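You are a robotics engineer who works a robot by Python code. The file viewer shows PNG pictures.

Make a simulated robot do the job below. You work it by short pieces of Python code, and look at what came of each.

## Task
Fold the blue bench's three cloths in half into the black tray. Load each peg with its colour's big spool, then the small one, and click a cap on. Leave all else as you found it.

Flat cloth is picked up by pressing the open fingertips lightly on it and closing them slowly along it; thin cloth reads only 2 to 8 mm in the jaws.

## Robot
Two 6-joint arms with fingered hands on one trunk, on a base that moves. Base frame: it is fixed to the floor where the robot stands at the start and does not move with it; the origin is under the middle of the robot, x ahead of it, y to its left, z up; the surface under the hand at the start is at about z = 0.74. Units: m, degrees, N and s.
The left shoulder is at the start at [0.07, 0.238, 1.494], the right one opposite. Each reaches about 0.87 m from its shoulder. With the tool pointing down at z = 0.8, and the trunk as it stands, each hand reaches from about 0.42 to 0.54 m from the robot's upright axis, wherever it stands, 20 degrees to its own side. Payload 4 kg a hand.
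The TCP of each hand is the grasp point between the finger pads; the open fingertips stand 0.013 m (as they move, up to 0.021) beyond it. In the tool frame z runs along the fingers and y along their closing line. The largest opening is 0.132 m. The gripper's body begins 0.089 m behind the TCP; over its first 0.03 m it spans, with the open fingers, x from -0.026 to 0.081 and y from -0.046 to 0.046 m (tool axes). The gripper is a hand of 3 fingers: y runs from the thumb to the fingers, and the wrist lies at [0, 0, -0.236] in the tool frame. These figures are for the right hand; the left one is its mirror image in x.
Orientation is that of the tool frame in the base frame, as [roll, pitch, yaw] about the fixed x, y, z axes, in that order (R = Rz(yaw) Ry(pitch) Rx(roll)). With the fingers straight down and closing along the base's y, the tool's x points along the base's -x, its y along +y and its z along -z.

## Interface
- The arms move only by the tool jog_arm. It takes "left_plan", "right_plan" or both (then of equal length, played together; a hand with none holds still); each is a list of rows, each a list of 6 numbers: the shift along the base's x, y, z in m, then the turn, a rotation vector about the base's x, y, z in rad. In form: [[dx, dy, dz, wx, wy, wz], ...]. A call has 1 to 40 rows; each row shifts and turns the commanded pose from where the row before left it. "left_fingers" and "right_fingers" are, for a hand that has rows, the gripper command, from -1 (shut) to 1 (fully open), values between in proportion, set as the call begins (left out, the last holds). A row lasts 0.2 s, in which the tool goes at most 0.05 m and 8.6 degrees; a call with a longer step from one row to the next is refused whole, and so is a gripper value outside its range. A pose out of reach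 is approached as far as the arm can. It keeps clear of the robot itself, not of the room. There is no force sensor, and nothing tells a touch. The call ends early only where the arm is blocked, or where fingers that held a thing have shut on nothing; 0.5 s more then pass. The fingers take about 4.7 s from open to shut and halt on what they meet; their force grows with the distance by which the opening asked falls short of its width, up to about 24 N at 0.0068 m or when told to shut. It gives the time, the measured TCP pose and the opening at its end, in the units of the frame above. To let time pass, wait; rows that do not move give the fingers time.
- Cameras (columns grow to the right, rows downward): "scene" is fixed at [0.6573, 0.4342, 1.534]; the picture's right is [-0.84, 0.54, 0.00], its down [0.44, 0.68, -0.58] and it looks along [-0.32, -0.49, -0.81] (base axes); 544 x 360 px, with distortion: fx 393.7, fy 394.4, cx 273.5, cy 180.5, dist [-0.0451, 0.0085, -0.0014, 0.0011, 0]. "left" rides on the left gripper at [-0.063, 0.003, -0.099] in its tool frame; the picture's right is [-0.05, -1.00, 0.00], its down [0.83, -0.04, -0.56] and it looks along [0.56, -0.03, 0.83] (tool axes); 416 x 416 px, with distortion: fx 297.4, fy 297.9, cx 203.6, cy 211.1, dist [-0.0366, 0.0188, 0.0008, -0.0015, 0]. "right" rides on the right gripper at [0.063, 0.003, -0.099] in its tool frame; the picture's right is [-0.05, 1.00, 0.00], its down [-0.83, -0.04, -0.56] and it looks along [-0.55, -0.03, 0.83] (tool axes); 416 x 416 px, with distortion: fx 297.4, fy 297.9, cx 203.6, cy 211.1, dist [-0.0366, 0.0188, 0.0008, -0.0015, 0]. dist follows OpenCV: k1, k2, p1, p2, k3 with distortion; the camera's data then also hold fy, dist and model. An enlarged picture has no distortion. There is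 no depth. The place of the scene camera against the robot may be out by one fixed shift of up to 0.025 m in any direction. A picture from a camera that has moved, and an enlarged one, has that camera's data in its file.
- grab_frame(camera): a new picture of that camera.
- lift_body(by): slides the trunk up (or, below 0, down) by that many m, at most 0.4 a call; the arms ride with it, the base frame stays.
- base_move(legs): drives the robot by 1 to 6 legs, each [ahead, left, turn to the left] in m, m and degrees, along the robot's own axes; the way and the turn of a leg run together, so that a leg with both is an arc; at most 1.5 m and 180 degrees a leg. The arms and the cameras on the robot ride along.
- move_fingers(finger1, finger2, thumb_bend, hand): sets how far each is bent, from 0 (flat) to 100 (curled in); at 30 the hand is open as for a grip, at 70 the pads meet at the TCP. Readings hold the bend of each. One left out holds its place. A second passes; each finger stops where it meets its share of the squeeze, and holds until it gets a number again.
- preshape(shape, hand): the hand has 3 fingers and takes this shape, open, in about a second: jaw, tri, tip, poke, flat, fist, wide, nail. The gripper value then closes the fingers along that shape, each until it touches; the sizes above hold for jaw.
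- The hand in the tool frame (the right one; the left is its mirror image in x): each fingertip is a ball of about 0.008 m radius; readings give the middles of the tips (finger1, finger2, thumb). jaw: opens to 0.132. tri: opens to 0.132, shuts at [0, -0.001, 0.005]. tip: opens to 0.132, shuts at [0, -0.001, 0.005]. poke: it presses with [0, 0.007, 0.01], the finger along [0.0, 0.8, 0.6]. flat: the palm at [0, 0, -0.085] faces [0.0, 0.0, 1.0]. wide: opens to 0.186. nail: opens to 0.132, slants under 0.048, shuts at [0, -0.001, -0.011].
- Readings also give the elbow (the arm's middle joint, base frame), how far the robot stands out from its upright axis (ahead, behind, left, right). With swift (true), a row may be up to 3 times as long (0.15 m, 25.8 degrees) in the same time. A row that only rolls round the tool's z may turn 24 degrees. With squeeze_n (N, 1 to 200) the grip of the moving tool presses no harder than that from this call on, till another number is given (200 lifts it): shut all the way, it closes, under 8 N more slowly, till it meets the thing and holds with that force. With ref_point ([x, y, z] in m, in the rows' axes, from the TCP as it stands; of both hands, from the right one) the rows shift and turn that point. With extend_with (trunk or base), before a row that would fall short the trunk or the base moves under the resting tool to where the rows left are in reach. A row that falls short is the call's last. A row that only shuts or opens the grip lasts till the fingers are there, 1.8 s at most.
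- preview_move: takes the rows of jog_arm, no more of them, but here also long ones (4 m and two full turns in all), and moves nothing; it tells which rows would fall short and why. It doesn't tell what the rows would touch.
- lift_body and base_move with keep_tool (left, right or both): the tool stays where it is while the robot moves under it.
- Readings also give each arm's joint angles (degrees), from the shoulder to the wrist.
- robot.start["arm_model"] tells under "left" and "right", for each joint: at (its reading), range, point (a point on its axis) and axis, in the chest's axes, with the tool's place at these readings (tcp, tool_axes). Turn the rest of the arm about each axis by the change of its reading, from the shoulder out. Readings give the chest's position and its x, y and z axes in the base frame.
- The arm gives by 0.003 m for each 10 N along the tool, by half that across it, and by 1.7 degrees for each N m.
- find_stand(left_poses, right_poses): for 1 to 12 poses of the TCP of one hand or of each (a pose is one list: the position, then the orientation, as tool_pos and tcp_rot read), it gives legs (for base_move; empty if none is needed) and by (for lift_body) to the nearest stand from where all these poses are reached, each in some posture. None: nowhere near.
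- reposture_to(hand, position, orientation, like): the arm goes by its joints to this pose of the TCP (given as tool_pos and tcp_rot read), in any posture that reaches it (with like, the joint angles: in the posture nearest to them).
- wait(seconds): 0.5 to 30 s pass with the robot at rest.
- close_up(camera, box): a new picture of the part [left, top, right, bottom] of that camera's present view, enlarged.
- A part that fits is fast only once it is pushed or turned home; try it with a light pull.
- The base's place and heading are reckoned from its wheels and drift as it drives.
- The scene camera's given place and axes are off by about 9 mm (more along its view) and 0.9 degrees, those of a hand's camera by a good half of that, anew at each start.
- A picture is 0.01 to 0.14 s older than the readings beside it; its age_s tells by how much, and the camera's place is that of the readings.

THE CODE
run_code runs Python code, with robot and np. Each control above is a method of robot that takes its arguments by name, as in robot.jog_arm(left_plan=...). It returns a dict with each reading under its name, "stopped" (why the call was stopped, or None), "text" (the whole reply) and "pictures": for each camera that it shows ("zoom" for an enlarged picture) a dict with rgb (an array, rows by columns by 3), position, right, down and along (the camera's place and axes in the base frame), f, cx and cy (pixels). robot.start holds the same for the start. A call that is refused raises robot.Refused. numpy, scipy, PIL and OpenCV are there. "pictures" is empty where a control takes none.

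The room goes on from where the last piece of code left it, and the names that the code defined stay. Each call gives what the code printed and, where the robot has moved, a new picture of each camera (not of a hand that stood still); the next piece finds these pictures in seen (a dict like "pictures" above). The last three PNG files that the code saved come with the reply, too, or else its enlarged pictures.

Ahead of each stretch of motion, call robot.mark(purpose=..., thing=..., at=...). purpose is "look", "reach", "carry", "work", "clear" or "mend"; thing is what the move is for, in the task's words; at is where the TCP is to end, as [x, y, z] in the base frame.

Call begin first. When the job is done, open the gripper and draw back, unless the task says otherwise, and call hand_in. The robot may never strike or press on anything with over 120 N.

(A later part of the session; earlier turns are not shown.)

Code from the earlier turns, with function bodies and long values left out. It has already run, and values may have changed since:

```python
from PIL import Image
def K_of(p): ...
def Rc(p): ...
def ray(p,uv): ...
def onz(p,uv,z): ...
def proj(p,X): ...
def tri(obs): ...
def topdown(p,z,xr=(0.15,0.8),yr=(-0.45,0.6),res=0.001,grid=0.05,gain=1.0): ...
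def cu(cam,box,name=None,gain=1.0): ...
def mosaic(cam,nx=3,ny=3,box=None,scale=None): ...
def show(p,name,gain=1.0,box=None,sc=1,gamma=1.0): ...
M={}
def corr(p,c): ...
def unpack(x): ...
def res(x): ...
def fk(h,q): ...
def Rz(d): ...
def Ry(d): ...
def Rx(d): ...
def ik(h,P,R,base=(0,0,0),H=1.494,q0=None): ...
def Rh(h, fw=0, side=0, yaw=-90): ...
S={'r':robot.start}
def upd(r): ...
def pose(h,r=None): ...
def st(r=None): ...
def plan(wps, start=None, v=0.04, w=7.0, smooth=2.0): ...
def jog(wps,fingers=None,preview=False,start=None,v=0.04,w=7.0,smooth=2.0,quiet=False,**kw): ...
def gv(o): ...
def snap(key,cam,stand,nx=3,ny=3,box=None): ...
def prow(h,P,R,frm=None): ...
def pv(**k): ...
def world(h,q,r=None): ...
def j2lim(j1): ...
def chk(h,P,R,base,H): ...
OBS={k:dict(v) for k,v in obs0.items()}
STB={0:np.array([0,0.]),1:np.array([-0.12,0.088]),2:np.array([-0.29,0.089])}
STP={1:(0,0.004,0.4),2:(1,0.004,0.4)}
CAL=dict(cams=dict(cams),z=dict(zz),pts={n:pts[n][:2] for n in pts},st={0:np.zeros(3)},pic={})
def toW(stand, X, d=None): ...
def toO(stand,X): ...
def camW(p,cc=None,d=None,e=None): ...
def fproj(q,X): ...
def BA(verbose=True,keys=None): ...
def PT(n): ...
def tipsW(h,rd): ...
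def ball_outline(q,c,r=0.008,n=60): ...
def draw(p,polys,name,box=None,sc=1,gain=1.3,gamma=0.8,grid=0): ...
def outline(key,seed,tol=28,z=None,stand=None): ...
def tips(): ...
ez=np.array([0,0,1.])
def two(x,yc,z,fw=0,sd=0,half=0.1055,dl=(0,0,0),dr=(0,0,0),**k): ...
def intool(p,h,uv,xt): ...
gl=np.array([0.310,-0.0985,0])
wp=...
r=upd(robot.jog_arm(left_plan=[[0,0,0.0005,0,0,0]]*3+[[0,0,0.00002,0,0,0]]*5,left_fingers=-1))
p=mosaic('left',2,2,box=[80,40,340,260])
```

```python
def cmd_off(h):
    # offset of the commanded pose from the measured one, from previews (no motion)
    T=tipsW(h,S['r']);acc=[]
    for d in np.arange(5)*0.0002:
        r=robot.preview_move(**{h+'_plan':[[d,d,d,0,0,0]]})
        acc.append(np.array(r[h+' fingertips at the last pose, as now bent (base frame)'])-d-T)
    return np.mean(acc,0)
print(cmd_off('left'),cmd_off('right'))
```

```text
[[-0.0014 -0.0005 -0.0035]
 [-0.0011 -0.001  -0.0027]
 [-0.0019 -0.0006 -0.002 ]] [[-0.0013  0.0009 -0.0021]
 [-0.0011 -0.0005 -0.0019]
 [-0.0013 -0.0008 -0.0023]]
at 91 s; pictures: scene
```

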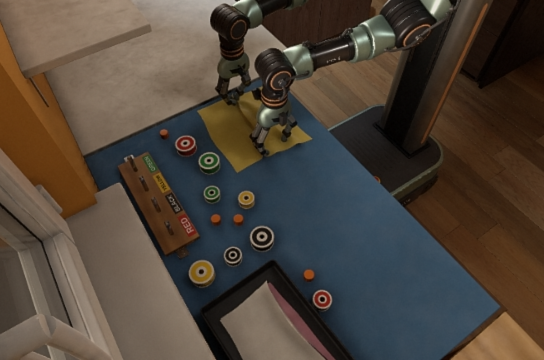

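```python
r=upd(robot.jog_arm(left_plan=[[0,0,0.0005,0,0,0]]*2,left_fingers=gv(0.049)));st();tips()
r=upd(robot.jog_arm(left_plan=[[0,0,-0.00004,0,0,0]]*9,left_fingers=-1));st();tips()
p=mosaic('left',2,2,box=[80,40,340,260]);show(p,'a',1.9,gamma=0.9,sc=1.2)
p=mosaic('scene',2,2,box=[185,70,335,180]);p['stand']=2
topdown(camW(p),0.7415,xr=(0.15,0.47),yr=(-0.37,-0.02),res=0.0004,gain=1.4).save('b.png')
```

```text
t 91.6 stopped None base [-0.2887, -0.1871, 0.2] chest [-0.2875, -0.186, 1.2488]
  left [0.3113, -0.0975, 0.7545] [180.0, -0.1, 90.5] open 0.0497 q [40.2, -15.8, 0.0, 46.6, -12.1, -87.8, 11.0]
  right [0.3081, -0.2996, 0.7542] [179.8, 0.1, 89.9] open 0.0046 q [37.3, -13.1, 0.0, 52.5, -10.5, -90.2, 8.3]
   left tips [[-0.0123, 0.0333, 0.0046], [0.0116, 0.0338, 0.0045], [0.0002, -0.033, 0.0036]] bend [55.0, 55.0, 55.0] z [0.7499 0.75   0.7509]
   right tips [[0.0111, 0.0162, 0.0044], [-0.0115, 0.017, 0.0054], [0.0008, 0.0012, 0.0021]] bend [66.0, 65.0, 70.0] z [0.7498 0.7489 0.7521]
t 96.2 stopped None base [-0.2887, -0.1871, 0.2] chest [-0.2873, -0.1863, 1.2488]
  left [0.3114, -0.0992, 0.7547] [-179.9, 0.1, 90.4] open 0.0035 q [40.4, -15.8, 0.0, 46.4, -11.9, -87.8, 11.0]
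  right [0.3081, -0.2996, 0.7542] [179.8, 0.0, 89.9] open 0.0046 q [37.2, -13.2, 0.0, 52.6, -10.5, -90.2, 8.3]
   left tips [[-0.012, 0.006, 0.0053], [0.0117, 0.0094, 0.0006], [-0.0002, -0.0061, 0.0032]] bend [71.0, 71.0, 72.0] z [0.7494 0.7541 0.7515]
   right tips [[0.0111, 0.0162, 0.0044], [-0.0115, 0.017, 0.0054], [0.0008, 0.0012, 0.0021]] bend [66.0, 65.0, 70.0] z [0.7499 0.7489 0.7521]
at 96 s; pictures: scene, left, a.png, b.png
```

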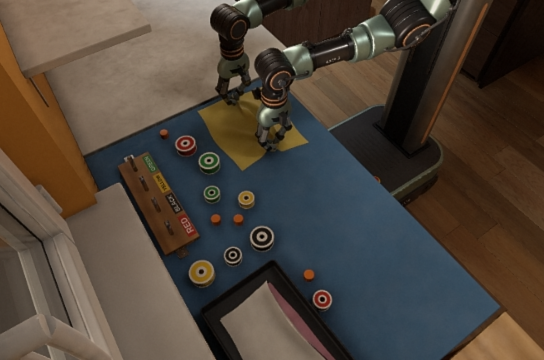

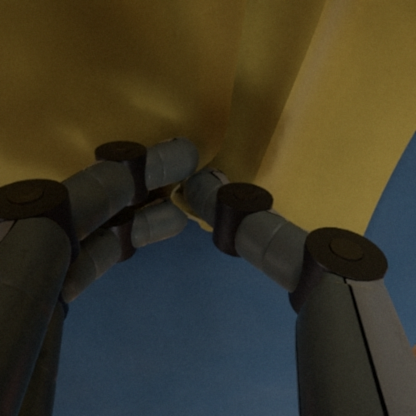

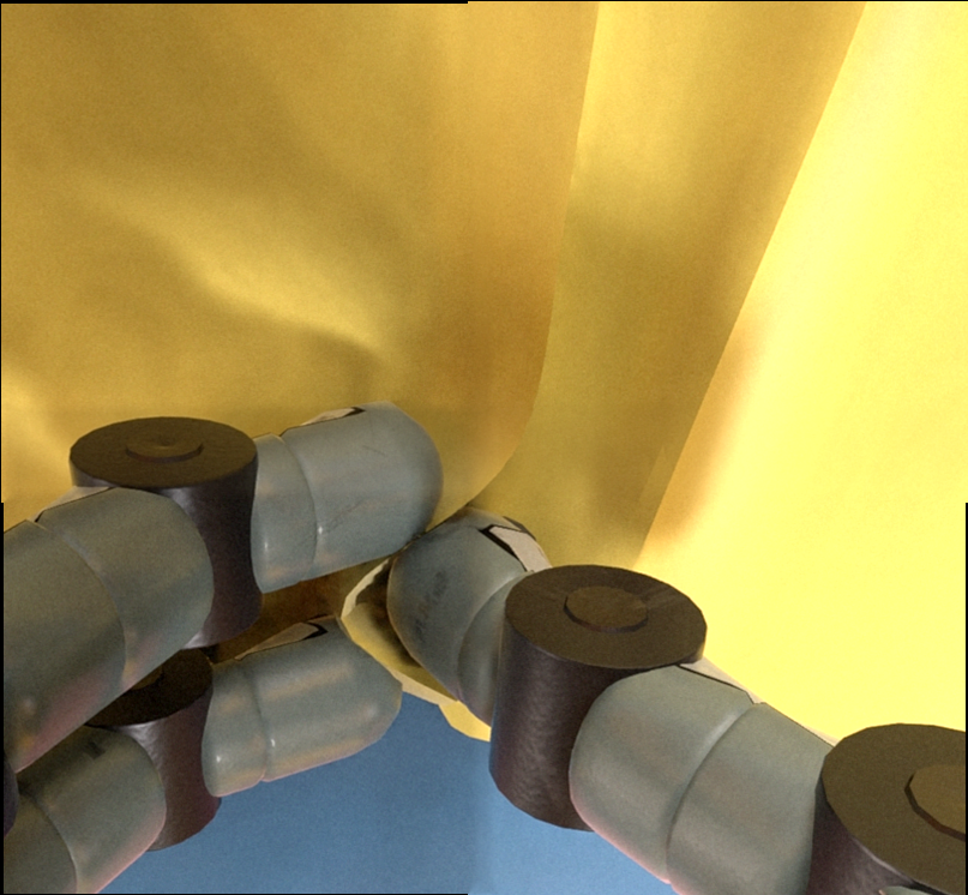

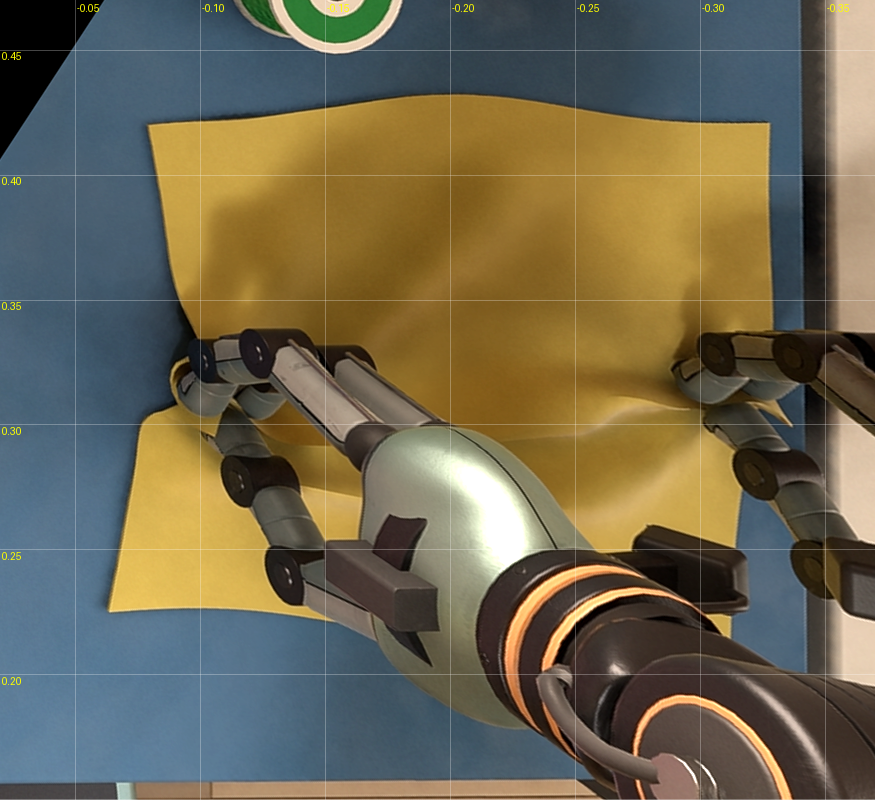

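```python
CMD={'left':(np.array([0.3107,-0.098,0.7527]),Rh('left')),'right':(np.array([0.307,-0.2998,0.7522]),Rh('right'))}
yc=-0.199;K=dict(dl=np.array([0.002,0,0]),dr=np.array([-0.003,0,0]),half=0.1015)
wp=[two(0.311,yc,0.78,v=0.010,**K),two(0.318,yc,0.82,v=0.016,**K)]
r=jog(wp+[two(0.335,yc,0.87,v=0.022,**K),two(0.38,yc,0.918,10,v=0.022,**K)],preview=True,start=CMD)
if 'every row' in r['text']:
    robot.mark(purpose='work',thing='yellow cloth',at=[0.38,yc,0.918])
    r=jog(wp,start=CMD,smooth=1.5);tips()
    p=mosaic('scene',2,2,box=[185,50,335,180]);show(p,'a',1.6,gamma=0.9)
```

```text
13 rows: every row is in reach
left fingertips at the last pose, as now bent (base frame): [[0.389, -0.11, 0.914], [0.391, -0.086, 0.918], [0.377, -0.098, 0.914]]
right fingertips at the last pose, as now bent (base frame): [[0.393, -0.288, 0.916], [0.395, -0.312, 0.916], [0.378, -0.3, 0.916]]
t 98.6 stopped None base [-0.2887, -0.1871, 0.2] chest [-0.2861, -0.1863, 1.2488]
  left [0.3204, -0.0977, 0.8197] [-179.7, 0.0, 90.4] open 0.0 q [42.0, -16.8, 0.0, 55.3, -12.5, -98.5, 9.7]
  right [0.3148, -0.3003, 0.8201] [-179.9, -0.1, 89.9] open 0.0035 q [39.1, -14.1, 0.0, 61.4, -11.0, -101.1, 7.2]
   7 rows; left err mm [ 0.4 -0.2 -0.3] deg [-0.   0.3  0.4]
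   7 rows; right err mm [-0.2  0.2  0.1] deg [ 0.1  0.1 -0.1]
   left tips [[-0.0117, 0.007, 0.0073], [0.0117, 0.0094, 0.0006], [0.0001, -0.004, 0.0025]] bend [70.0, 71.0, 70.0] z [0.8124 0.8191 0.8172]
   right tips [[0.012, 0.0146, 0.0037], [-0.0121, 0.0146, 0.0046], [0.0005, 0.0026, 0.0006]] bend [67.0, 67.0, 70.0] z [0.8164 0.8155 0.8195]
at 99 s; pictures: scene, right, left, a.png
```

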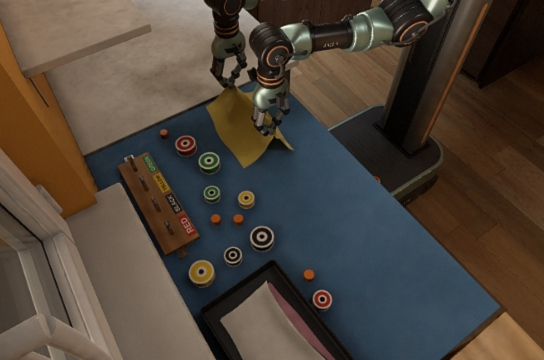

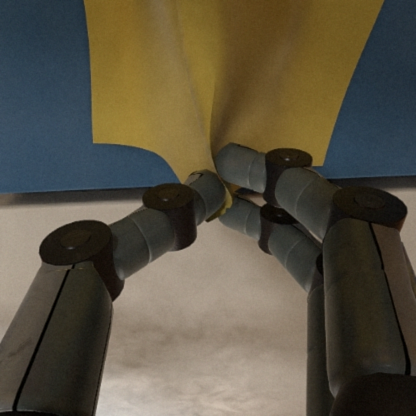

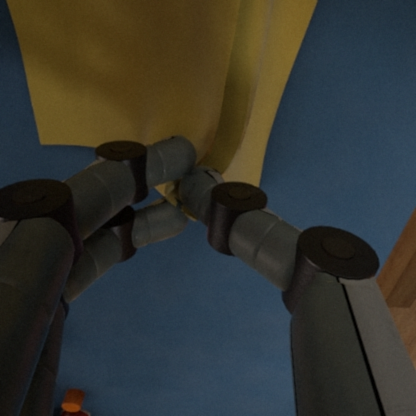

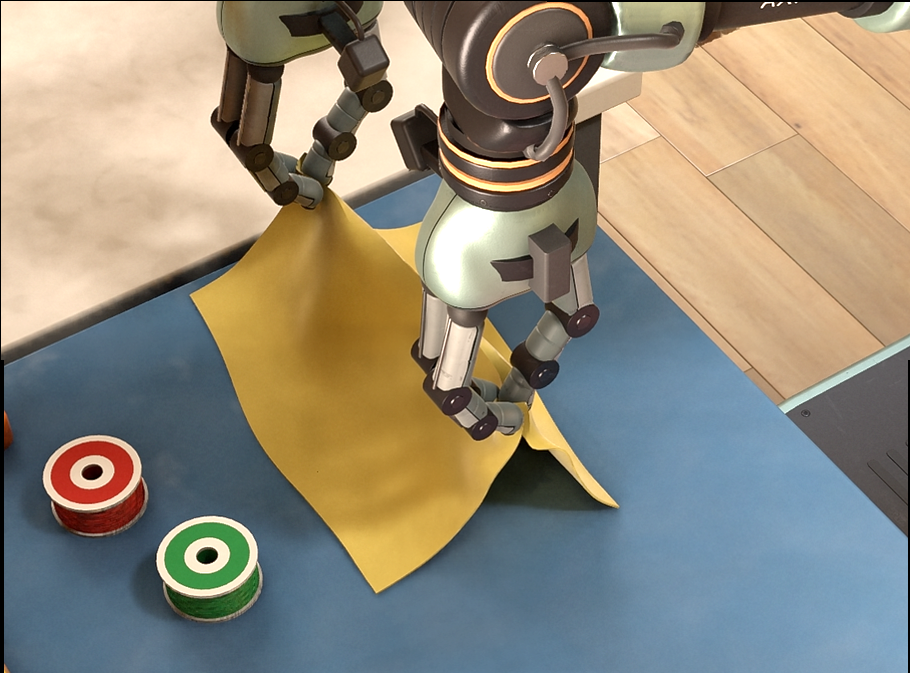

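```python
K=dict(dl=np.array([0.002,0,0]),dr=np.array([-0.003,0,0]),half=0.1025)
r=jog([two(0.335,yc,0.87,v=0.018,**K),two(0.38,yc,0.918,10,v=0.02,**K)]);tips()
p=mosaic('scene',2,2,box=[175,40,325,170]);show(p,'a',1.5,gamma=0.9);p['stand']=6;M['s12']=p
p=mosaic('left',2,2,box=[80,0,340,260]);show(p,'b',1.7,gamma=0.9)
```

```text
t 100.9 stopped None base [-0.2887, -0.1871, 0.2] chest [-0.2857, -0.1864, 1.2488]
  left [0.3821, -0.0966, 0.918] [170.2, 0.1, 89.8] open 0.0 q [50.5, -16.9, 0.0, 57.8, -12.8, -99.3, 8.7]
  right [0.3776, -0.3011, 0.9174] [170.0, 0.0, 90.2] open 0.0035 q [48.0, -14.2, 0.0, 63.1, -11.4, -101.5, 6.6]
   9 rows; left err mm [ 0.1 -0.1  0. ] deg [-0.1  0.2 -0.2]
   9 rows; right err mm [ 0.6  0.4 -0.6] deg [0.  0.  0.2]
   left tips [[-0.0117, 0.007, 0.0073], [0.0117, 0.0094, 0.0006], [0.0001, -0.004, 0.0025]] bend [70.0, 71.0, 70.0] z [0.912  0.919  0.9149]
   right tips [[0.0118, 0.0141, 0.0047], [-0.0121, 0.0146, 0.0046], [0.0005, 0.0026, 0.0006]] bend [67.0, 67.0, 70.0] z [0.9152 0.9154 0.9173]
at 102 s; pictures: scene, right, left, a.png, b.png
```

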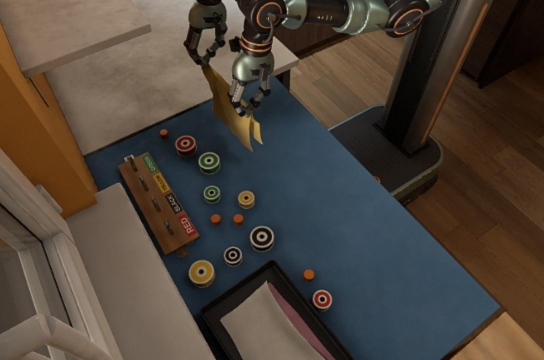

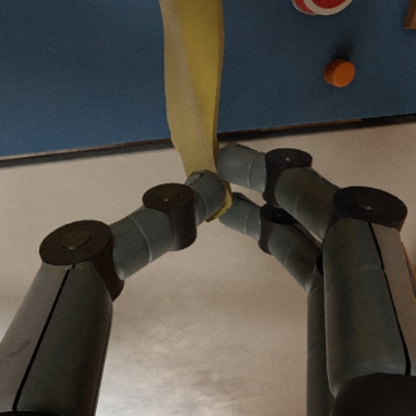

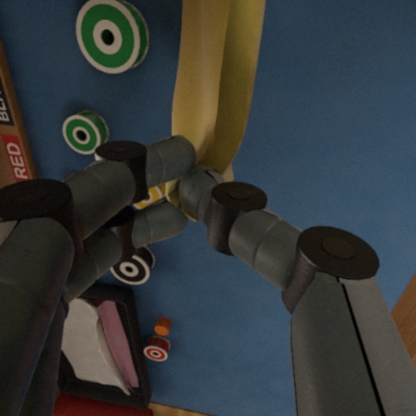

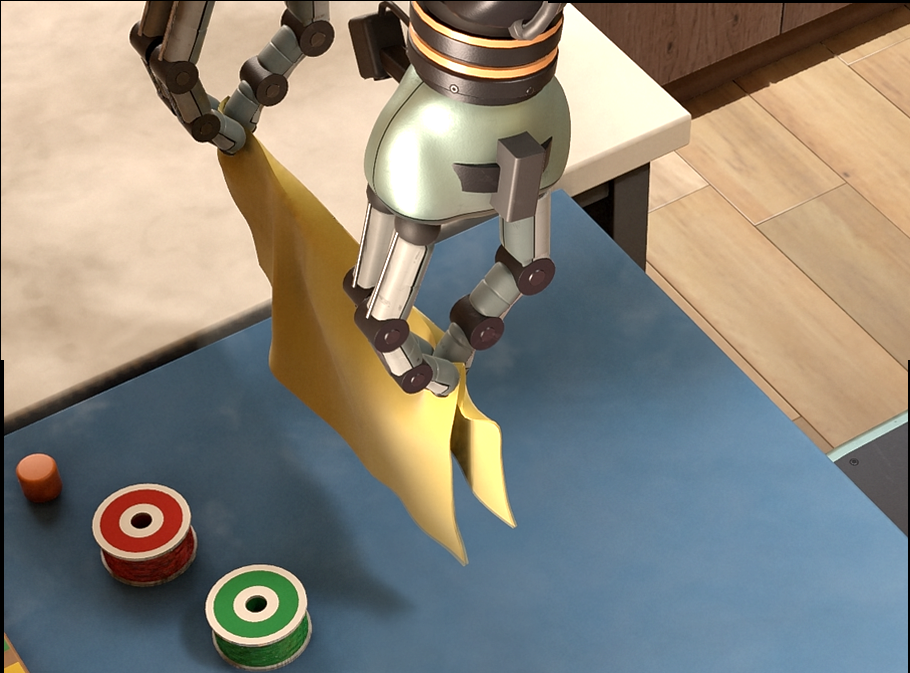

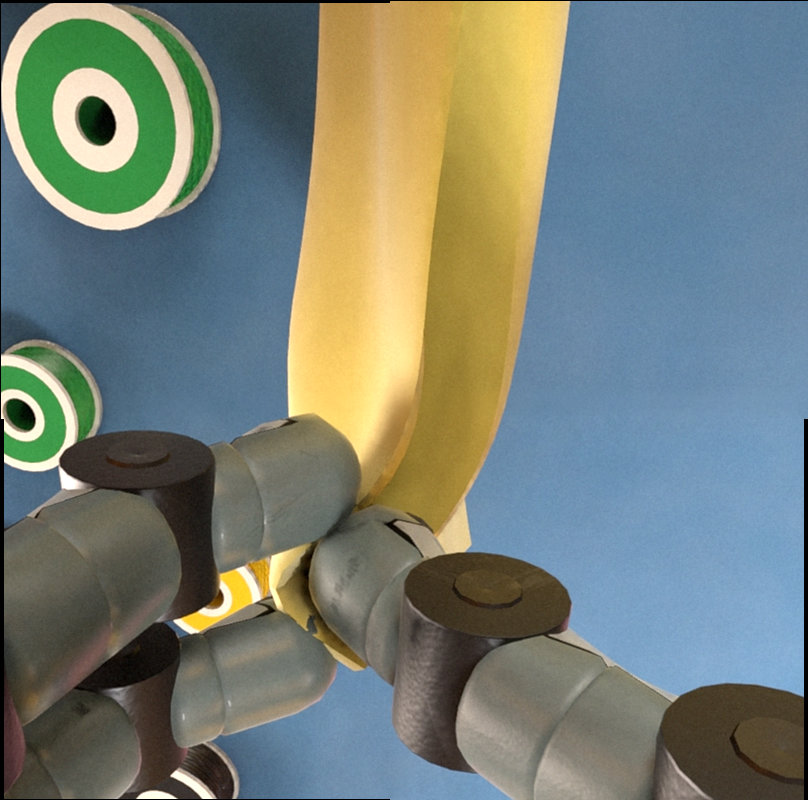

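```python
qs=camW(M['s12'])
for uv,y in(((466,565),-0.075),((514,526),-0.075)):
    v=ray(qs,uv)[0];o=qs['position'];print(uv,o+v*(y-o[1])/v[1])
for uv in((270,370),(340,435),(400,497)):
    v=ray(qs,uv)[0];o=qs['position'];print(uv,o+v*(0.385-o[0])/v[0],o+v*(0.395-o[0])/v[0])
p=cu('left',[50,280,180,410],'a',2.0)
robot.mark(purpose='carry',thing='yellow cloth',at=[0.524,0.33,0.918])
r=upd(robot.base_move(legs=[[0.146,0.528,-0.2]]));st()
STB[7]=np.array(r['robot x, y, heading'][:2]);STP[7]=(6,0.008,0.7);CAL['st'][7]=CAL['st'][6].copy()
show(snap('l13','left',7,2,2),'b',1.5,gamma=0.8);show(snap('r13','right',7,2,2),'c',1.3,gamma=0.8)
```

```text
(466, 565) [ 0.3904 -0.075   0.7991]
(514, 526) [ 0.3617 -0.075   0.8106]
(270, 370) [ 0.385  -0.3101  0.7333] [ 0.395  -0.2839  0.7611]
(340, 435) [ 0.385  -0.2212  0.7581] [ 0.395  -0.1981  0.7851]
(400, 497) [ 0.385  -0.1535  0.7714] [ 0.395  -0.1326  0.7979]
t 105.1 stopped None base [-0.146, 0.3392, 0.3] chest [-0.1408, 0.3395, 1.2488]
  left [0.5269, 0.4291, 0.9185] [170.0, -0.1, 89.8] open 0.0 q [50.4, -17.1, 0.0, 58.1, -13.1, -99.3, 8.6]
  right [0.5223, 0.2245, 0.9174] [169.9, 0.0, 90.1] open 0.0035 q [47.9, -14.2, 0.0, 63.3, -11.5, -101.6, 6.5]
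at 106 s; pictures: scene, right, left, a.png, b.png, c.png
```

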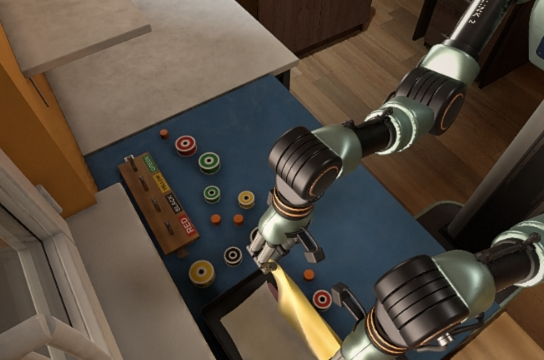

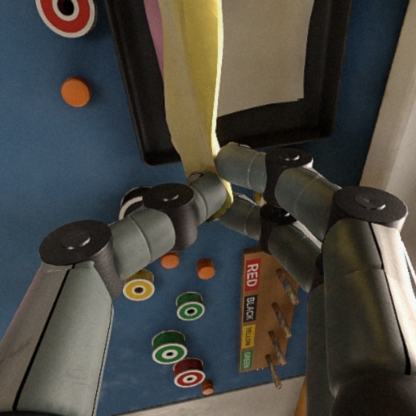

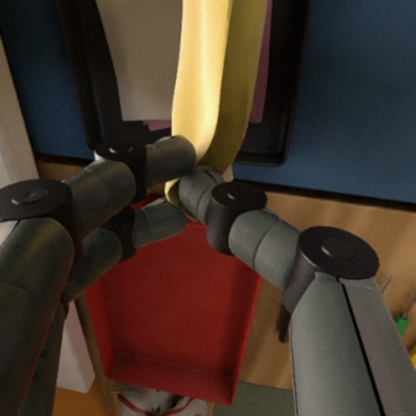

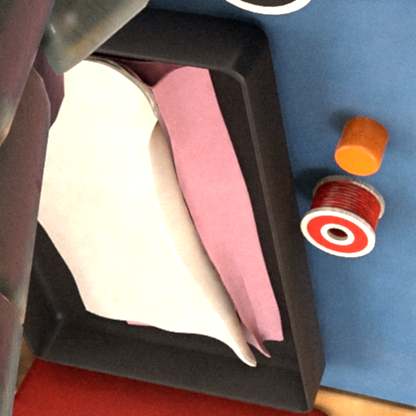

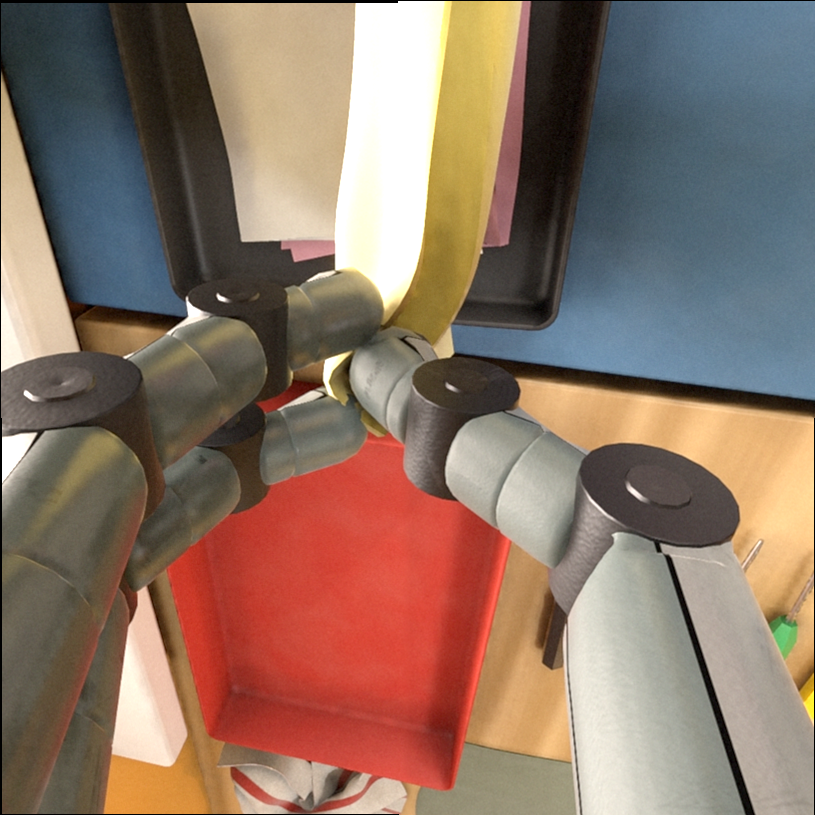

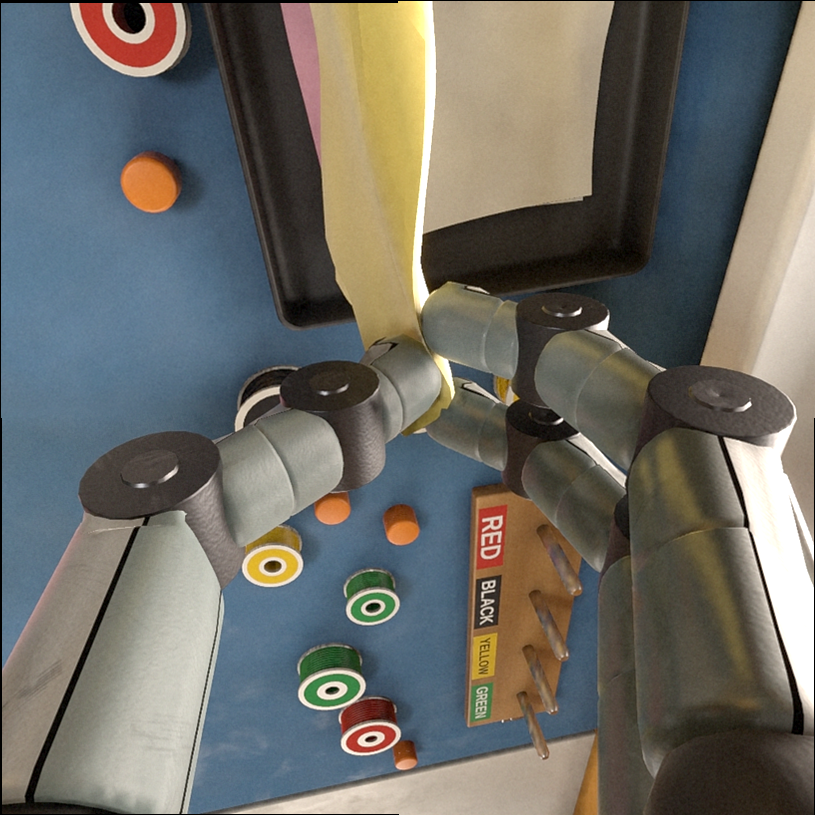

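```python
OBS['r13']=dict(YS=(272,566),GS=(373,607),GB=(332,690),RB=(371,739),c4=(149,185),pG=(545,754),pY=(554,709),pK=(565,656),pR=(576,591))
OBS['r10'].pop('rNL')
BA()
ql,qr=camW(M['l13']),camW(M['r13'])
z=0.759
print('L',toO(7,onz(ql,[(110,5),(173,285),(535,329),(558,310),(610,5)],z)).round(3).tolist())
print('R',toO(7,onz(qr,[(205,5),(278,313),(300,329),(630,275),(649,257),(687,5)],z)).round(3).tolist())
print('white',toO(7,onz(ql,[(241,241),(187,5)],0.753)).round(3).tolist(),toO(7,onz(qr,[(592,196),(612,5)],0.753)).round(3).tolist())
yc=0.333;K=dict(dl=np.array([-0.007,0,0]),dr=np.array([0,0,0]),half=0.1025)
wp=[two(0.61,yc,0.915,26,v=0.025,w=4,**K),two(0.652,yc,0.896,37,v=0.018,w=4,**K),two(0.640,yc,0.866,36,v=0.012,**K),two(0.595,yc,0.834,31,v=0.012,**K),
    two(0.553,yc,0.806,23,3,v=0.012,**K),two(0.535,yc,0.781,17,3,v=0.010,**K)]
r=jog(wp,preview=True)
```

```text
rms 0.49
scene [-0.0057  0.0151 -0.0199 -0.0167  0.0035  0.0031] +- [0.0022 0.0021 0.0016 0.0022 0.0023 0.0017]
left [ 0.0034  0.0045  0.0071  0.0013  0.0067 -0.0184] +- [0.0007 0.0008 0.0009 0.0012 0.0017 0.0016]
right [ 0.0005  0.0028 -0.0043 -0.0022  0.0077 -0.0103] +- [0.0005 0.0006 0.0009 0.001  0.0015 0.0014]
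{'big': (np.float64(0.7633), np.float64(0.001)), 'cap': (np.float64(0.7548), np.float64(0.001)), 'cl': (np.float64(0.7414), np.float64(0.0009)), 'pg': (np.float64(0.8061), np.float64(0.001)), 'rk': (np.float64(0.7494), np.float64(0.0011)), 'sm': (np.float64(0.7591), np.float64(0.001)), 't': (np.float64(0.7386), np.float64(0.0014))}
stand 1 [-0.0028 -0.0004 -0.0005] +- [0.0006 0.001  0.0015]
stand 2 [-0.0024 -0.0025 -0.0022] +- [0.0007 0.0011 0.0013]
stand 3 [-0.0048 -0.0021 -0.0027] +- [0.001  0.0014 0.0019]
stand 4 [-0.0055 -0.0028 -0.0015] +- [0.0011 0.0016 0.0021]
stand 5 [-0.0049 -0.0025 -0.0021] +- [0.0012 0.0017 0.0022]
stand 6 [-0.0034 -0.0017 -0.0048] +- [0.001  0.0017 0.002 ]
stand 7 [-0.0035  0.0018 -0.0071] +- [0.0013 0.0019 0.0025]
big res [('s2', 'rNL', [0.9, -2.6])]
L [[0.672, 0.372, 0.759], [0.664, 0.487, 0.759], [0.482, 0.484, 0.759], [0.474, 0.474, 0.759], [0.481, 0.36, 0.759]]
R [[0.486, 0.299, 0.759], [0.493, 0.178, 0.759], [0.503, 0.169, 0.759], [0.675, 0.179, 0.759], [0.683, 0.188, 0.759], [0.676, 0.293, 0.759]]
white [[0.628, 0.462, 0.753], [0.642, 0.37, 0.753]] [[0.65, 0.219, 0.753], [0.647, 0.294, 0.753]]
24 rows: every row is in reach
left fingertips at the last pose, as now bent (base frame): [[0.537, 0.424, 0.777], [0.537, 0.448, 0.782], [0.525, 0.436, 0.777]]
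right fingertips at the last pose, as now bent (base frame): [[0.549, 0.244, 0.782], [0.55, 0.22, 0.78], [0.537, 0.232, 0.78]]
at 106 s; pictures: scene
```

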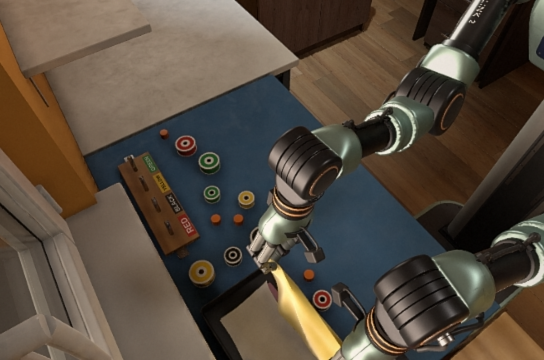

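```python
robot.mark(purpose='carry',thing='yellow cloth',at=[0.532,yc,0.781])
r=jog(wp);tips()
p=cu('scene',[180,220,390,360],'sc',1.4)
```

```text
t 111.0 stopped None base [-0.1461, 0.3394, 0.3] chest [-0.1408, 0.3409, 1.2488]
  left [0.5283, 0.4367, 0.7802] [162.9, 3.1, 89.3] open 0.0 q [39.1, -14.1, 0.0, 52.1, -10.2, -74.5, 8.1]
  right [0.5351, 0.232, 0.7803] [163.0, -2.8, 90.8] open 0.0035 q [40.1, -12.2, 0.0, 51.0, -8.7, -74.3, 7.4]
   24 rows; left err mm [ 0.3  1.2 -0.8] deg [-0.23 -0.07  0.18]
   24 rows; right err mm [ 0.1  1.5 -0.7] deg [-0.07  0.02 -0.08]
   left tips [[-0.0117, 0.007, 0.0073], [0.0119, 0.0087, 0.0], [0.0001, -0.004, 0.0025]] bend [70.0, 71.0, 70.0] z [0.7759 0.7821 0.7766]
   right tips [[0.0118, 0.0141, 0.0047], [-0.0121, 0.0146, 0.0046], [0.0005, 0.0026, 0.0006]] bend [67.0, 67.0, 70.0] z [0.7805 0.7796 0.7805]
at 111 s; pictures: scene, right, left, sc.png
```

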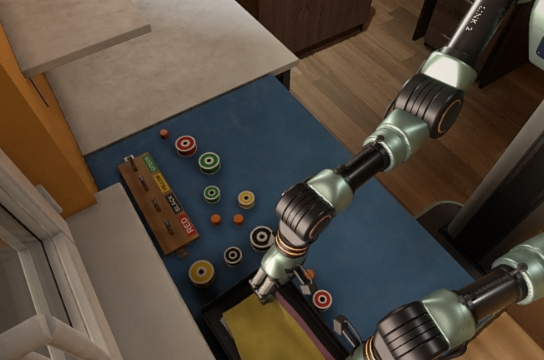

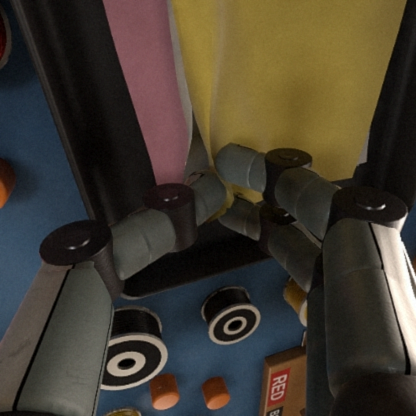

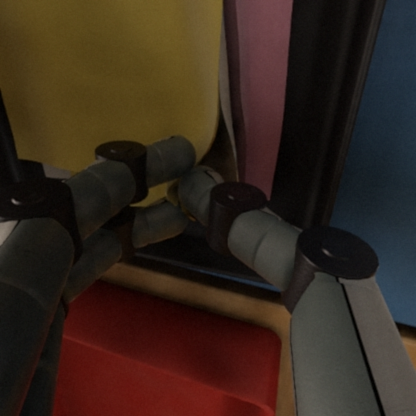

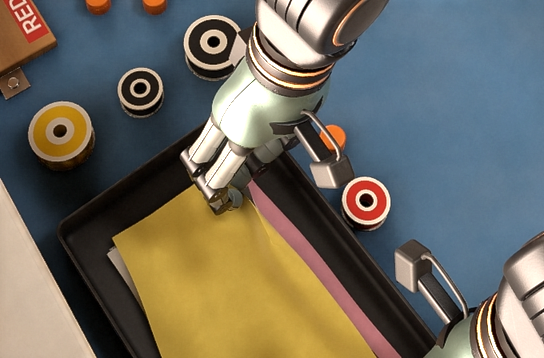

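```python
qs=camW(M['s2']);print('scene at',qs['position'])
Cw={k:camW(M[k]) for k in('r0','s2')}
for nm,a,b in(('sill front top',(654,975),(359,520)),('ear back',(657,1059),(283,551)),('reveal',(722,1060),(291,575))):
    print(nm,tri([(Cw['r0'],a),(Cw['s2'],b)]))
for xw in(0.743,0.748,0.753):
    v=ray(qs,(78,205))[0];o=qs['position'];P=o+v*(xw-o[0])/v[0];print(xw,'shelf back corner',P,'front',onz(qs,(440,77),P[2]))
tg=[(n,PT(n)[:2],(0.765,0.82)) for n in('RB','GB','KB','YB','GS','KS','RS','YS','c1','c2','c3','c4')]+[(n,PT(n)[:2],(0.775,0.84)) for n in('pG','pY','pK','pR')]
def scan(base,H,yaw=0,full=False):
    w=dict(j4=99,j6=0,j2=99,e=0,j7=0,j5=0)
    for n,xy,zs in tg:
        for z in zs:
            q,e=ik('right',np.r_[xy,z],Rh('right',yaw=yaw),base,H,q0=[40,20,0,60,20,-95,-80])
            w['j4']=min(w['j4'],q[3]);w['j6']=min(w['j6'],q[5]);w['j2']=min(w['j2'],round(q[1]-j2lim(q[0]),1));w['e']=max(w['e'],e);w['j7']=max(w['j7'],abs(q[6]));w['j5']=max(w['j5'],abs(q[4]))
            if full: print(n,z,q,e,'elbow',(Rz(base[2])@fk('right',q)[2][3]+np.array([base[0],base[1],H])).round(3))
    return {k:float(v) for k,v in w.items()}
for th in(35,45,55):
    ext=0.234*np.cos(np.radians(th))+0.2*np.sin(np.radians(th));bx=0.246-0.035-ext
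    for sy in(-0.09,-0.04):
        by=sy-(Rz(th)@np.array([0.073,-0.238,0]))[1]
        for H in(1.249,1.30):
            print(th,round(bx,3),round(by,3),H,scan((bx,by,th),H))
```

```text
scene at [0.6751 0.4511 1.5413]
sill front top (array([ 0.6912, -0.145 ,  0.8262]), [0.0026, 0.0026])
ear back (array([ 0.75  , -0.1449,  0.8285]), [0.0004, 0.0004])
reveal (array([ 0.7516, -0.1186,  0.8293]), [0.0004, 0.0004])
0.743 shelf back corner [ 0.743  -0.2269  1.1033] front [ 0.5075 -0.2289  1.1033]
0.748 shelf back corner [ 0.748  -0.2768  1.0711] front [ 0.4951 -0.279   1.0711]
0.753 shelf back corner [ 0.753  -0.3267  1.0389] front [ 0.4828 -0.329   1.0389]
35 -0.095 0.063 1.249 {'j4': 38.9, 'j6': -113.2, 'j2': 0.8, 'e': 21.2, 'j7': 87.4, 'j5': 101.3}
35 -0.095 0.063 1.3 {'j4': 10.7, 'j6': -104.8, 'j2': 1.7, 'e': 2.5, 'j7': 94.8, 'j5': 85.4}
35 -0.095 0.113 1.249 {'j4': 35.5, 'j6': -113.1, 'j2': 2.9, 'e': 34.7, 'j7': 95.1, 'j5': 109.9}
35 -0.095 0.113 1.3 {'j4': 10.7, 'j6': -104.6, 'j2': 3.3, 'e': 5.8, 'j7': 104.9, 'j5': 96.8}
45 -0.096 0.027 1.249 {'j4': 50.7, 'j6': -111.9, 'j2': 9.4, 'e': 69.2, 'j7': 81.8, 'j5': 119.2}
45 -0.096 0.027 1.3 {'j4': 36.1, 'j6': -103.6, 'j2': 9.4, 'e': 37.1, 'j7': 83.4, 'j5': 119.1}
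45 -0.096 0.077 1.249 {'j4': 48.7, 'j6': -114.2, 'j2': 11.7, 'e': 79.9, 'j7': 98.3, 'j5': 135.3}
45 -0.096 0.077 1.3 {'j4': 33.7, 'j6': -105.7, 'j2': 11.6, 'e': 46.8, 'j7': 96.7, 'j5': 135.2}
55 -0.087 -0.013 1.249 {'j4': 54.9, 'j6': -112.6, 'j2': 16.8, 'e': 111.3, 'j7': 96.8, 'j5': 142.6}
55 -0.087 -0.013 1.3 {'j4': 49.4, 'j6': -104.2, 'j2': 16.4, 'e': 73.7, 'j7': 89.1, 'j5': 133.6}
55 -0.087 0.037 1.249 {'j4': 46.0, 'j6': -113.3, 'j2': 19.9, 'e': 115.6, 'j7': 107.9, 'j5': 146.7}
55 -0.087 0.037 1.3 {'j4': 48.3, 'j6': -105.1, 'j2': 18.9, 'e': 79.2, 'j7': 101.9, 'j5': 140.0}
at 111 s; pictures: none, as the robot has not moved
```

```python
print(scan((-0.09,0.075,35),1.28,full=True))
```

```text
RB 0.765 [-25.7  67.3   0.   84.9  69.7 -62.5 -60.3] 0.0 elbow [ 0.249 -0.339  1.156]
RB 0.82 [-42.1  90.    0.   90.   90.2 -49.2 -55.2] 11.6 elbow [ 0.303 -0.331  1.261]
GB 0.765 [-18.6  56.2   0.   95.4  54.8 -74.6 -50.4] 0.0 elbow [ 0.231 -0.316  1.102]
GB 0.82 [-26.7  73.6   0.  103.1  67.9 -67.8 -41.4] 0.0 elbow [ 0.266 -0.341  1.186]
KB 0.765 [ 12.9   9.8   0.   86.1   9.7 -99.3 -55.7] 0.0 elbow [ 0.214 -0.069  0.98 ]
KB 0.82 [  14.5   11.1    0.    94.    11.4 -108.6  -54.2] 0.0 elbow [ 0.225 -0.07   0.984]
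YB 0.765 [ 44.6  14.5   0.   35.   10.4 -80.8 -67. ] 0.0 elbow [ 0.343 -0.01   1.081]
YB 0.82 [ 41.7  15.9   0.   49.9  11.8 -92.7 -65.2] 0.0 elbow [ 0.338 -0.023  1.071]
GS 0.765 [  1.6  37.1   0.   87.7  37.  -89.9 -56.4] 0.0 elbow [ 0.243 -0.218  1.026]
GS 0.82 [  1.3  43.2   0.   95.5  43.4 -95.5 -51.2] 0.0 elbow [ 0.256 -0.241  1.048]
KS 0.765 [ 25.6  12.9   0.   67.1  11.6 -93.4 -60. ] 0.0 elbow [ 0.275 -0.047  1.012]
KS 0.82 [  26.2   14.2    0.    76.    13.1 -102.7  -58.5] 0.0 elbow [ 0.281 -0.052  1.015]
RS 0.765 [ 30.3 -11.7   0.   60.  -10.1 -91.  -49.2] 0.0 elbow [0.215 0.078 1.025]
RS 0.82 [  30.5  -12.9    0.    69.6  -11.3 -100.7  -50.5] 0.0 elbow [0.211 0.083 1.027]
YS 0.765 [ -2.3  27.3   0.   99.3  27.4 -96.  -50.7] 0.0 elbow [ 0.201 -0.191  0.995]
YS 0.82 [  -1.4   32.3    0.   107.    33.2 -103.1  -45.7] 0.0 elbow [ 0.219 -0.208  1.009]
c1 0.765 [-21.7  67.5   0.   69.2  76.8 -62.  -76.8] 0.0 elbow [ 0.257 -0.334  1.156]
c1 0.82 [-44.4  90.    0.   75.4 103.9 -48.3 -75.1] 7.7 elbow [ 0.302 -0.332  1.26 ]
c2 0.765 [ 13.3  26.2   0.   79.2  25.5 -93.7 -59.8] 0.0 elbow [ 0.261 -0.142  1.008]
c2 0.82 [  13.9   29.7    0.    87.4   29.4 -101.7  -56.3] 0.0 elbow [ 0.271 -0.156  1.018]
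c3 0.765 [  8.5  21.7   0.   88.2  21.6 -97.  -55.7] 0.0 elbow [ 0.23  -0.136  0.991]
c3 0.82 [   9.7   24.8    0.    96.1   25.4 -105.3  -52.4] 0.0 elbow [ 0.243 -0.146  0.999]
c4 0.765 [ 20.8  -8.1   0.   75.5  -7.6 -96.6 -53. ] 0.0 elbow [0.191 0.036 0.995]
c4 0.82 [  21.9   -9.     0.    83.9   -8.7 -105.9  -54. ] 0.0 elbow [0.192 0.044 0.998]
pG 0.775 [ 27.2  46.7   0.   37.2  41.3 -78.  -91.3] 0.0 elbow [ 0.339 -0.2    1.099]
pG 0.84 [ 21.1  53.2   0.   52.6  48.4 -87.1 -84.1] 0.0 elbow [ 0.328 -0.236  1.112]
pY 0.775 [ 26.8  41.4   0.   45.9  36.6 -81.9 -82.7] 0.0 elbow [ 0.334 -0.177  1.08 ]
pY 0.84 [ 23.6  46.9   0.   58.9  41.9 -91.2 -77.1] 0.0 elbow [ 0.33  -0.207  1.092]
pK 0.775 [ 29.9  34.7   0.   48.6  29.7 -84.5 -77.2] 0.0 elbow [ 0.335 -0.141  1.067]
pK 0.84 [ 28.1  39.    0.   61.   33.8 -94.7 -72.8] 0.0 elbow [ 0.335 -0.164  1.075]
pR 0.775 [ 34.8  27.4   0.   46.8  22.2 -85.4 -73.4] 0.0 elbow [ 0.339 -0.095  1.064]
pR 0.84 [ 33.5  30.5   0.   59.7  25.2 -96.6 -69.9] 0.0 elbow [ 0.34  -0.113  1.067]
{'j4': 35.0, 'j6': -108.6, 'j2': 0.8, 'e': 11.6, 'j7': 91.3, 'j5': 103.9}
at 111 s; pictures: none, as the robot has not moved
```

```python
tg_all=tg
tg=[(n,PT(n)[:2],(0.765,0.81)) for n in('RB','GB','KB','YB','YS')]+[(n,PT(n)[:2],(0.772,0.84)) for n in('pG','pR')]+[('c1l',np.array([0.534,-0.24]),(0.75,0.80))]
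for th in(24,28,32):
    ext=0.234*np.cos(np.radians(th))+0.2*np.sin(np.radians(th));bx=0.246-0.03-ext
    for sy in(-0.11,-0.08):
        by=sy-(Rz(th)@np.array([0.073,-0.238,0]))[1]
        for H in(1.249,1.27):
            print(th,round(bx,3),round(by,3),H,scan((bx,by,th),H))
```

```text
24 -0.079 0.078 1.249 {'j4': 10.7, 'j6': -113.9, 'j2': 5.4, 'e': 0.9, 'j7': 93.0, 'j5': 55.3}
24 -0.079 0.078 1.27 {'j4': 10.7, 'j6': -110.3, 'j2': 5.4, 'e': 7.7, 'j7': 95.1, 'j5': 52.1}
24 -0.079 0.108 1.249 {'j4': 29.5, 'j6': -112.8, 'j2': 9.0, 'e': 0.0, 'j7': 97.0, 'j5': 60.7}
24 -0.079 0.108 1.27 {'j4': 10.7, 'j6': -109.4, 'j2': 9.0, 'e': 0.0, 'j7': 100.2, 'j5': 57.1}
28 -0.085 0.066 1.249 {'j4': 25.0, 'j6': -113.0, 'j2': 9.5, 'e': 0.0, 'j7': 90.2, 'j5': 64.2}
28 -0.085 0.066 1.27 {'j4': 10.7, 'j6': -109.6, 'j2': 9.5, 'e': 2.9, 'j7': 92.3, 'j5': 60.0}
28 -0.085 0.096 1.249 {'j4': 35.3, 'j6': -112.0, 'j2': 13.1, 'e': 0.0, 'j7': 94.0, 'j5': 71.5}
28 -0.085 0.096 1.27 {'j4': 26.5, 'j6': -108.5, 'j2': 12.9, 'e': 0.0, 'j7': 96.6, 'j5': 66.1}
32 -0.088 0.053 1.249 {'j4': 32.5, 'j6': -111.4, 'j2': 13.3, 'e': 0.0, 'j7': 86.8, 'j5': 78.0}
32 -0.088 0.053 1.27 {'j4': 21.6, 'j6': -108.2, 'j2': 13.1, 'e': 0.0, 'j7': 89.0, 'j5': 69.8}
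32 -0.088 0.083 1.249 {'j4': 40.4, 'j6': -112.1, 'j2': 17.0, 'e': 7.5, 'j7': 90.5, 'j5': 88.5}
32 -0.088 0.083 1.27 {'j4': 33.5, 'j6': -108.6, 'j2': 16.7, 'e': 0.0, 'j7': 93.1, 'j5': 79.8}
at 111 s; pictures: none, as the robot has not moved
```

```python
wp=[two(0.531,yc,0.786,16,3,n=3.5,**K),two(0.520,yc,0.808,13,3,v=0.010,**K),two(0.525,yc,0.895,8,2,half=0.11,v=0.03)]
r=jog(wp,preview=True,smooth=1.5)
if 'every row' in r['text']:
    robot.mark(purpose='clear',thing='yellow cloth',at=[0.525,yc,0.895])
    r=jog(wp,fingers={'left':gv(0.06),'right':gv(0.06)},smooth=1.5);tips()
    show(snap('s14','scene',7,2,2,box=[190,250,360,360]),'a',1.5)
    show(snap('l14','left',7,2,2,box=[0,0,330,200]),'b',1.7);show(snap('r14','right',7,2,2,box=[90,0,416,200]),'c',1.5)
```

```text
11 rows: every row is in reach
left fingertips at the last pose, as now bent (base frame): [[0.533, 0.43, 0.89], [0.534, 0.454, 0.897], [0.521, 0.442, 0.892]]
right fingertips at the last pose, as now bent (base frame): [[0.539, 0.235, 0.894], [0.539, 0.211, 0.893], [0.527, 0.223, 0.895]]
t 114.7 stopped None base [-0.1461, 0.3394, 0.3] chest [-0.1406, 0.3409, 1.2488]
  left [0.5251, 0.443, 0.8956] [171.9, 1.9, 89.5] open 0.0598 q [49.7, -14.4, 0.0, 56.0, -8.8, -97.9, 7.9]
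  right [0.5252, 0.2226, 0.8959] [171.9, -2.2, 90.4] open 0.0605 q [48.8, -12.2, 0.0, 58.3, -7.2, -99.1, 6.9]
   11 rows; left err mm [0.1 0.  0.6] deg [ 0.08 -0.1  -0.22]
   11 rows; right err mm [ 0.2 -0.4  0.9] deg [ 0.22 -0.09  0.12]
   left tips [[-0.0111, 0.0376, 0.0055], [0.0114, 0.038, 0.0052], [0.0003, -0.0391, 0.0039]] bend [52.0, 52.0, 52.0] z [0.8958 0.8954 0.8862]
   right tips [[0.0122, 0.0378, 0.0054], [-0.0117, 0.0381, 0.0051], [-0.0004, -0.0397, 0.0042]] bend [52.0, 52.0, 51.0] z [0.8963 0.8958 0.8861]
at 115 s; pictures: scene, right, left, a.png, b.png, c.png
```

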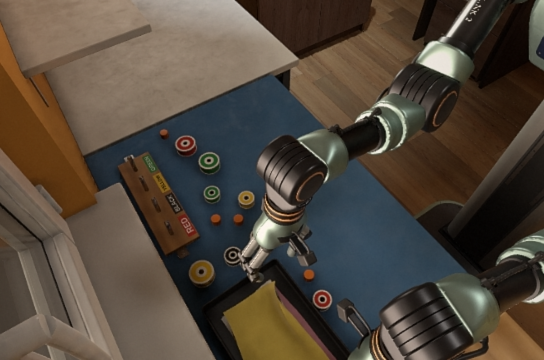

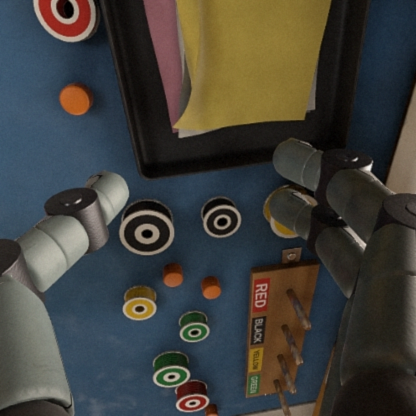

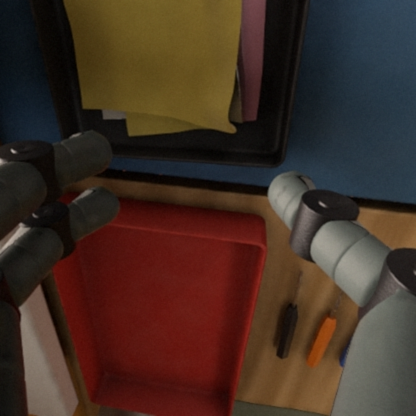

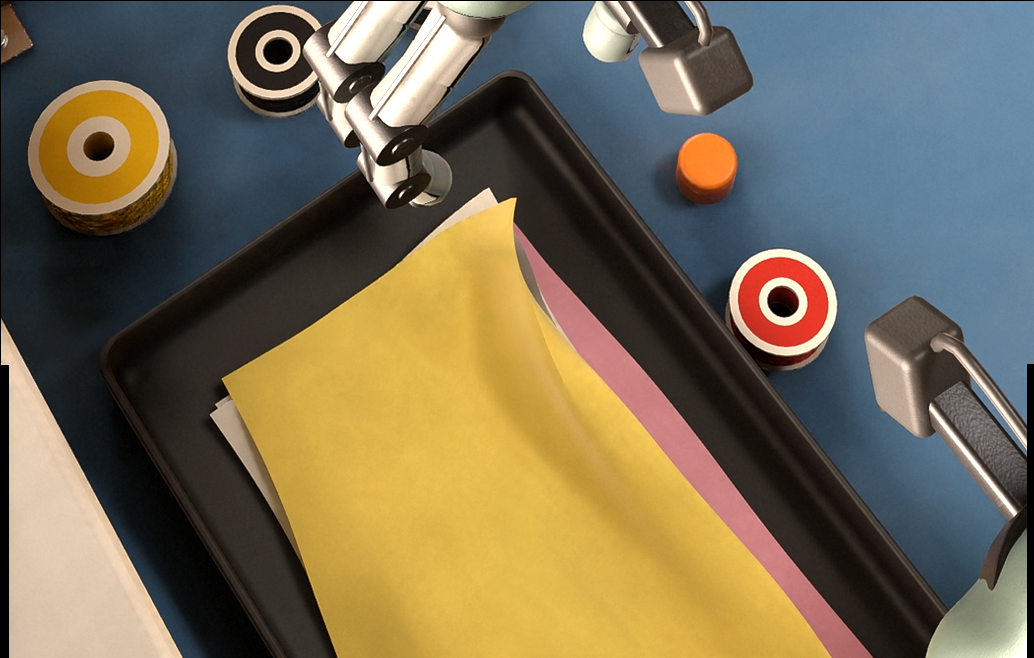

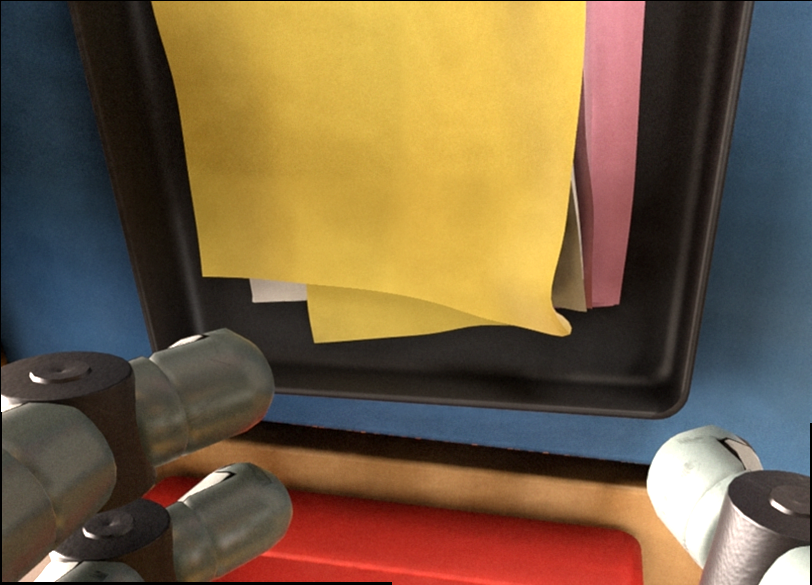

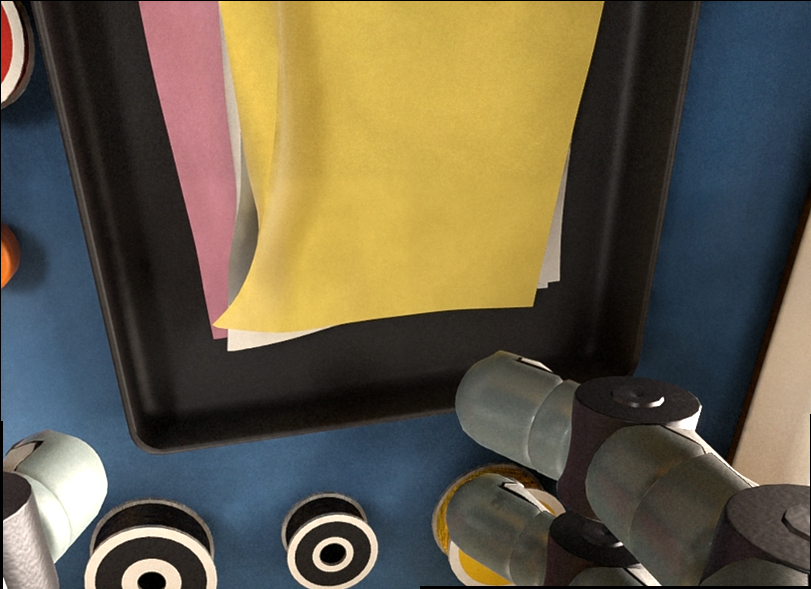

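```python
ql,qr,qs=camW(M['l14']),camW(M['r14']),camW(M['s14'])
print('left top/bottom corners',toO(7,onz(ql,[(203,276),(314,343)],0.753)),'fold end',toO(7,onz(ql,(568,334),0.768)))
print('right corner',toO(7,tri([(qr,(534,306)),(qs,(222,379))])[0]),'fold end',toO(7,tri([(qr,(213,326)),(qs,(516,198))])[0]))
print('white fold end',tri([(qr,(228,351)),(qs,(489,188))]),'white corner',tri([(qr,(560,281)),(qs,(210,414))]))
kw=dict(xr=(0.45,0.70),yr=(0.14,0.52),res=0.0004,gain=1.8)
A=np.array(topdown(ql,0.757,**kw));B=np.array(topdown(qr,0.757,**kw));Cc=np.array(topdown(qs,0.757,**kw))
O=np.where((A.sum(2)>200)[...,None]|(np.arange(A.shape[1])<330)[None,:,None],A,Cc)
Image.fromarray(O).save('a.png')
```

```text
left top/bottom corners [[0.6435 0.4543 0.753 ]
 [0.6046 0.4738 0.753 ]] fold end [0.5143 0.4562 0.768 ]
right corner [0.6384 0.2102 0.7523] fold end [0.521  0.2189 0.7774]
white fold end (array([0.521 , 0.205 , 0.7692]), [0.0005, 0.0005]) white corner (array([0.6433, 0.2143, 0.7509]), [0.0005, 0.0005])
at 115 s; pictures: a.png
```

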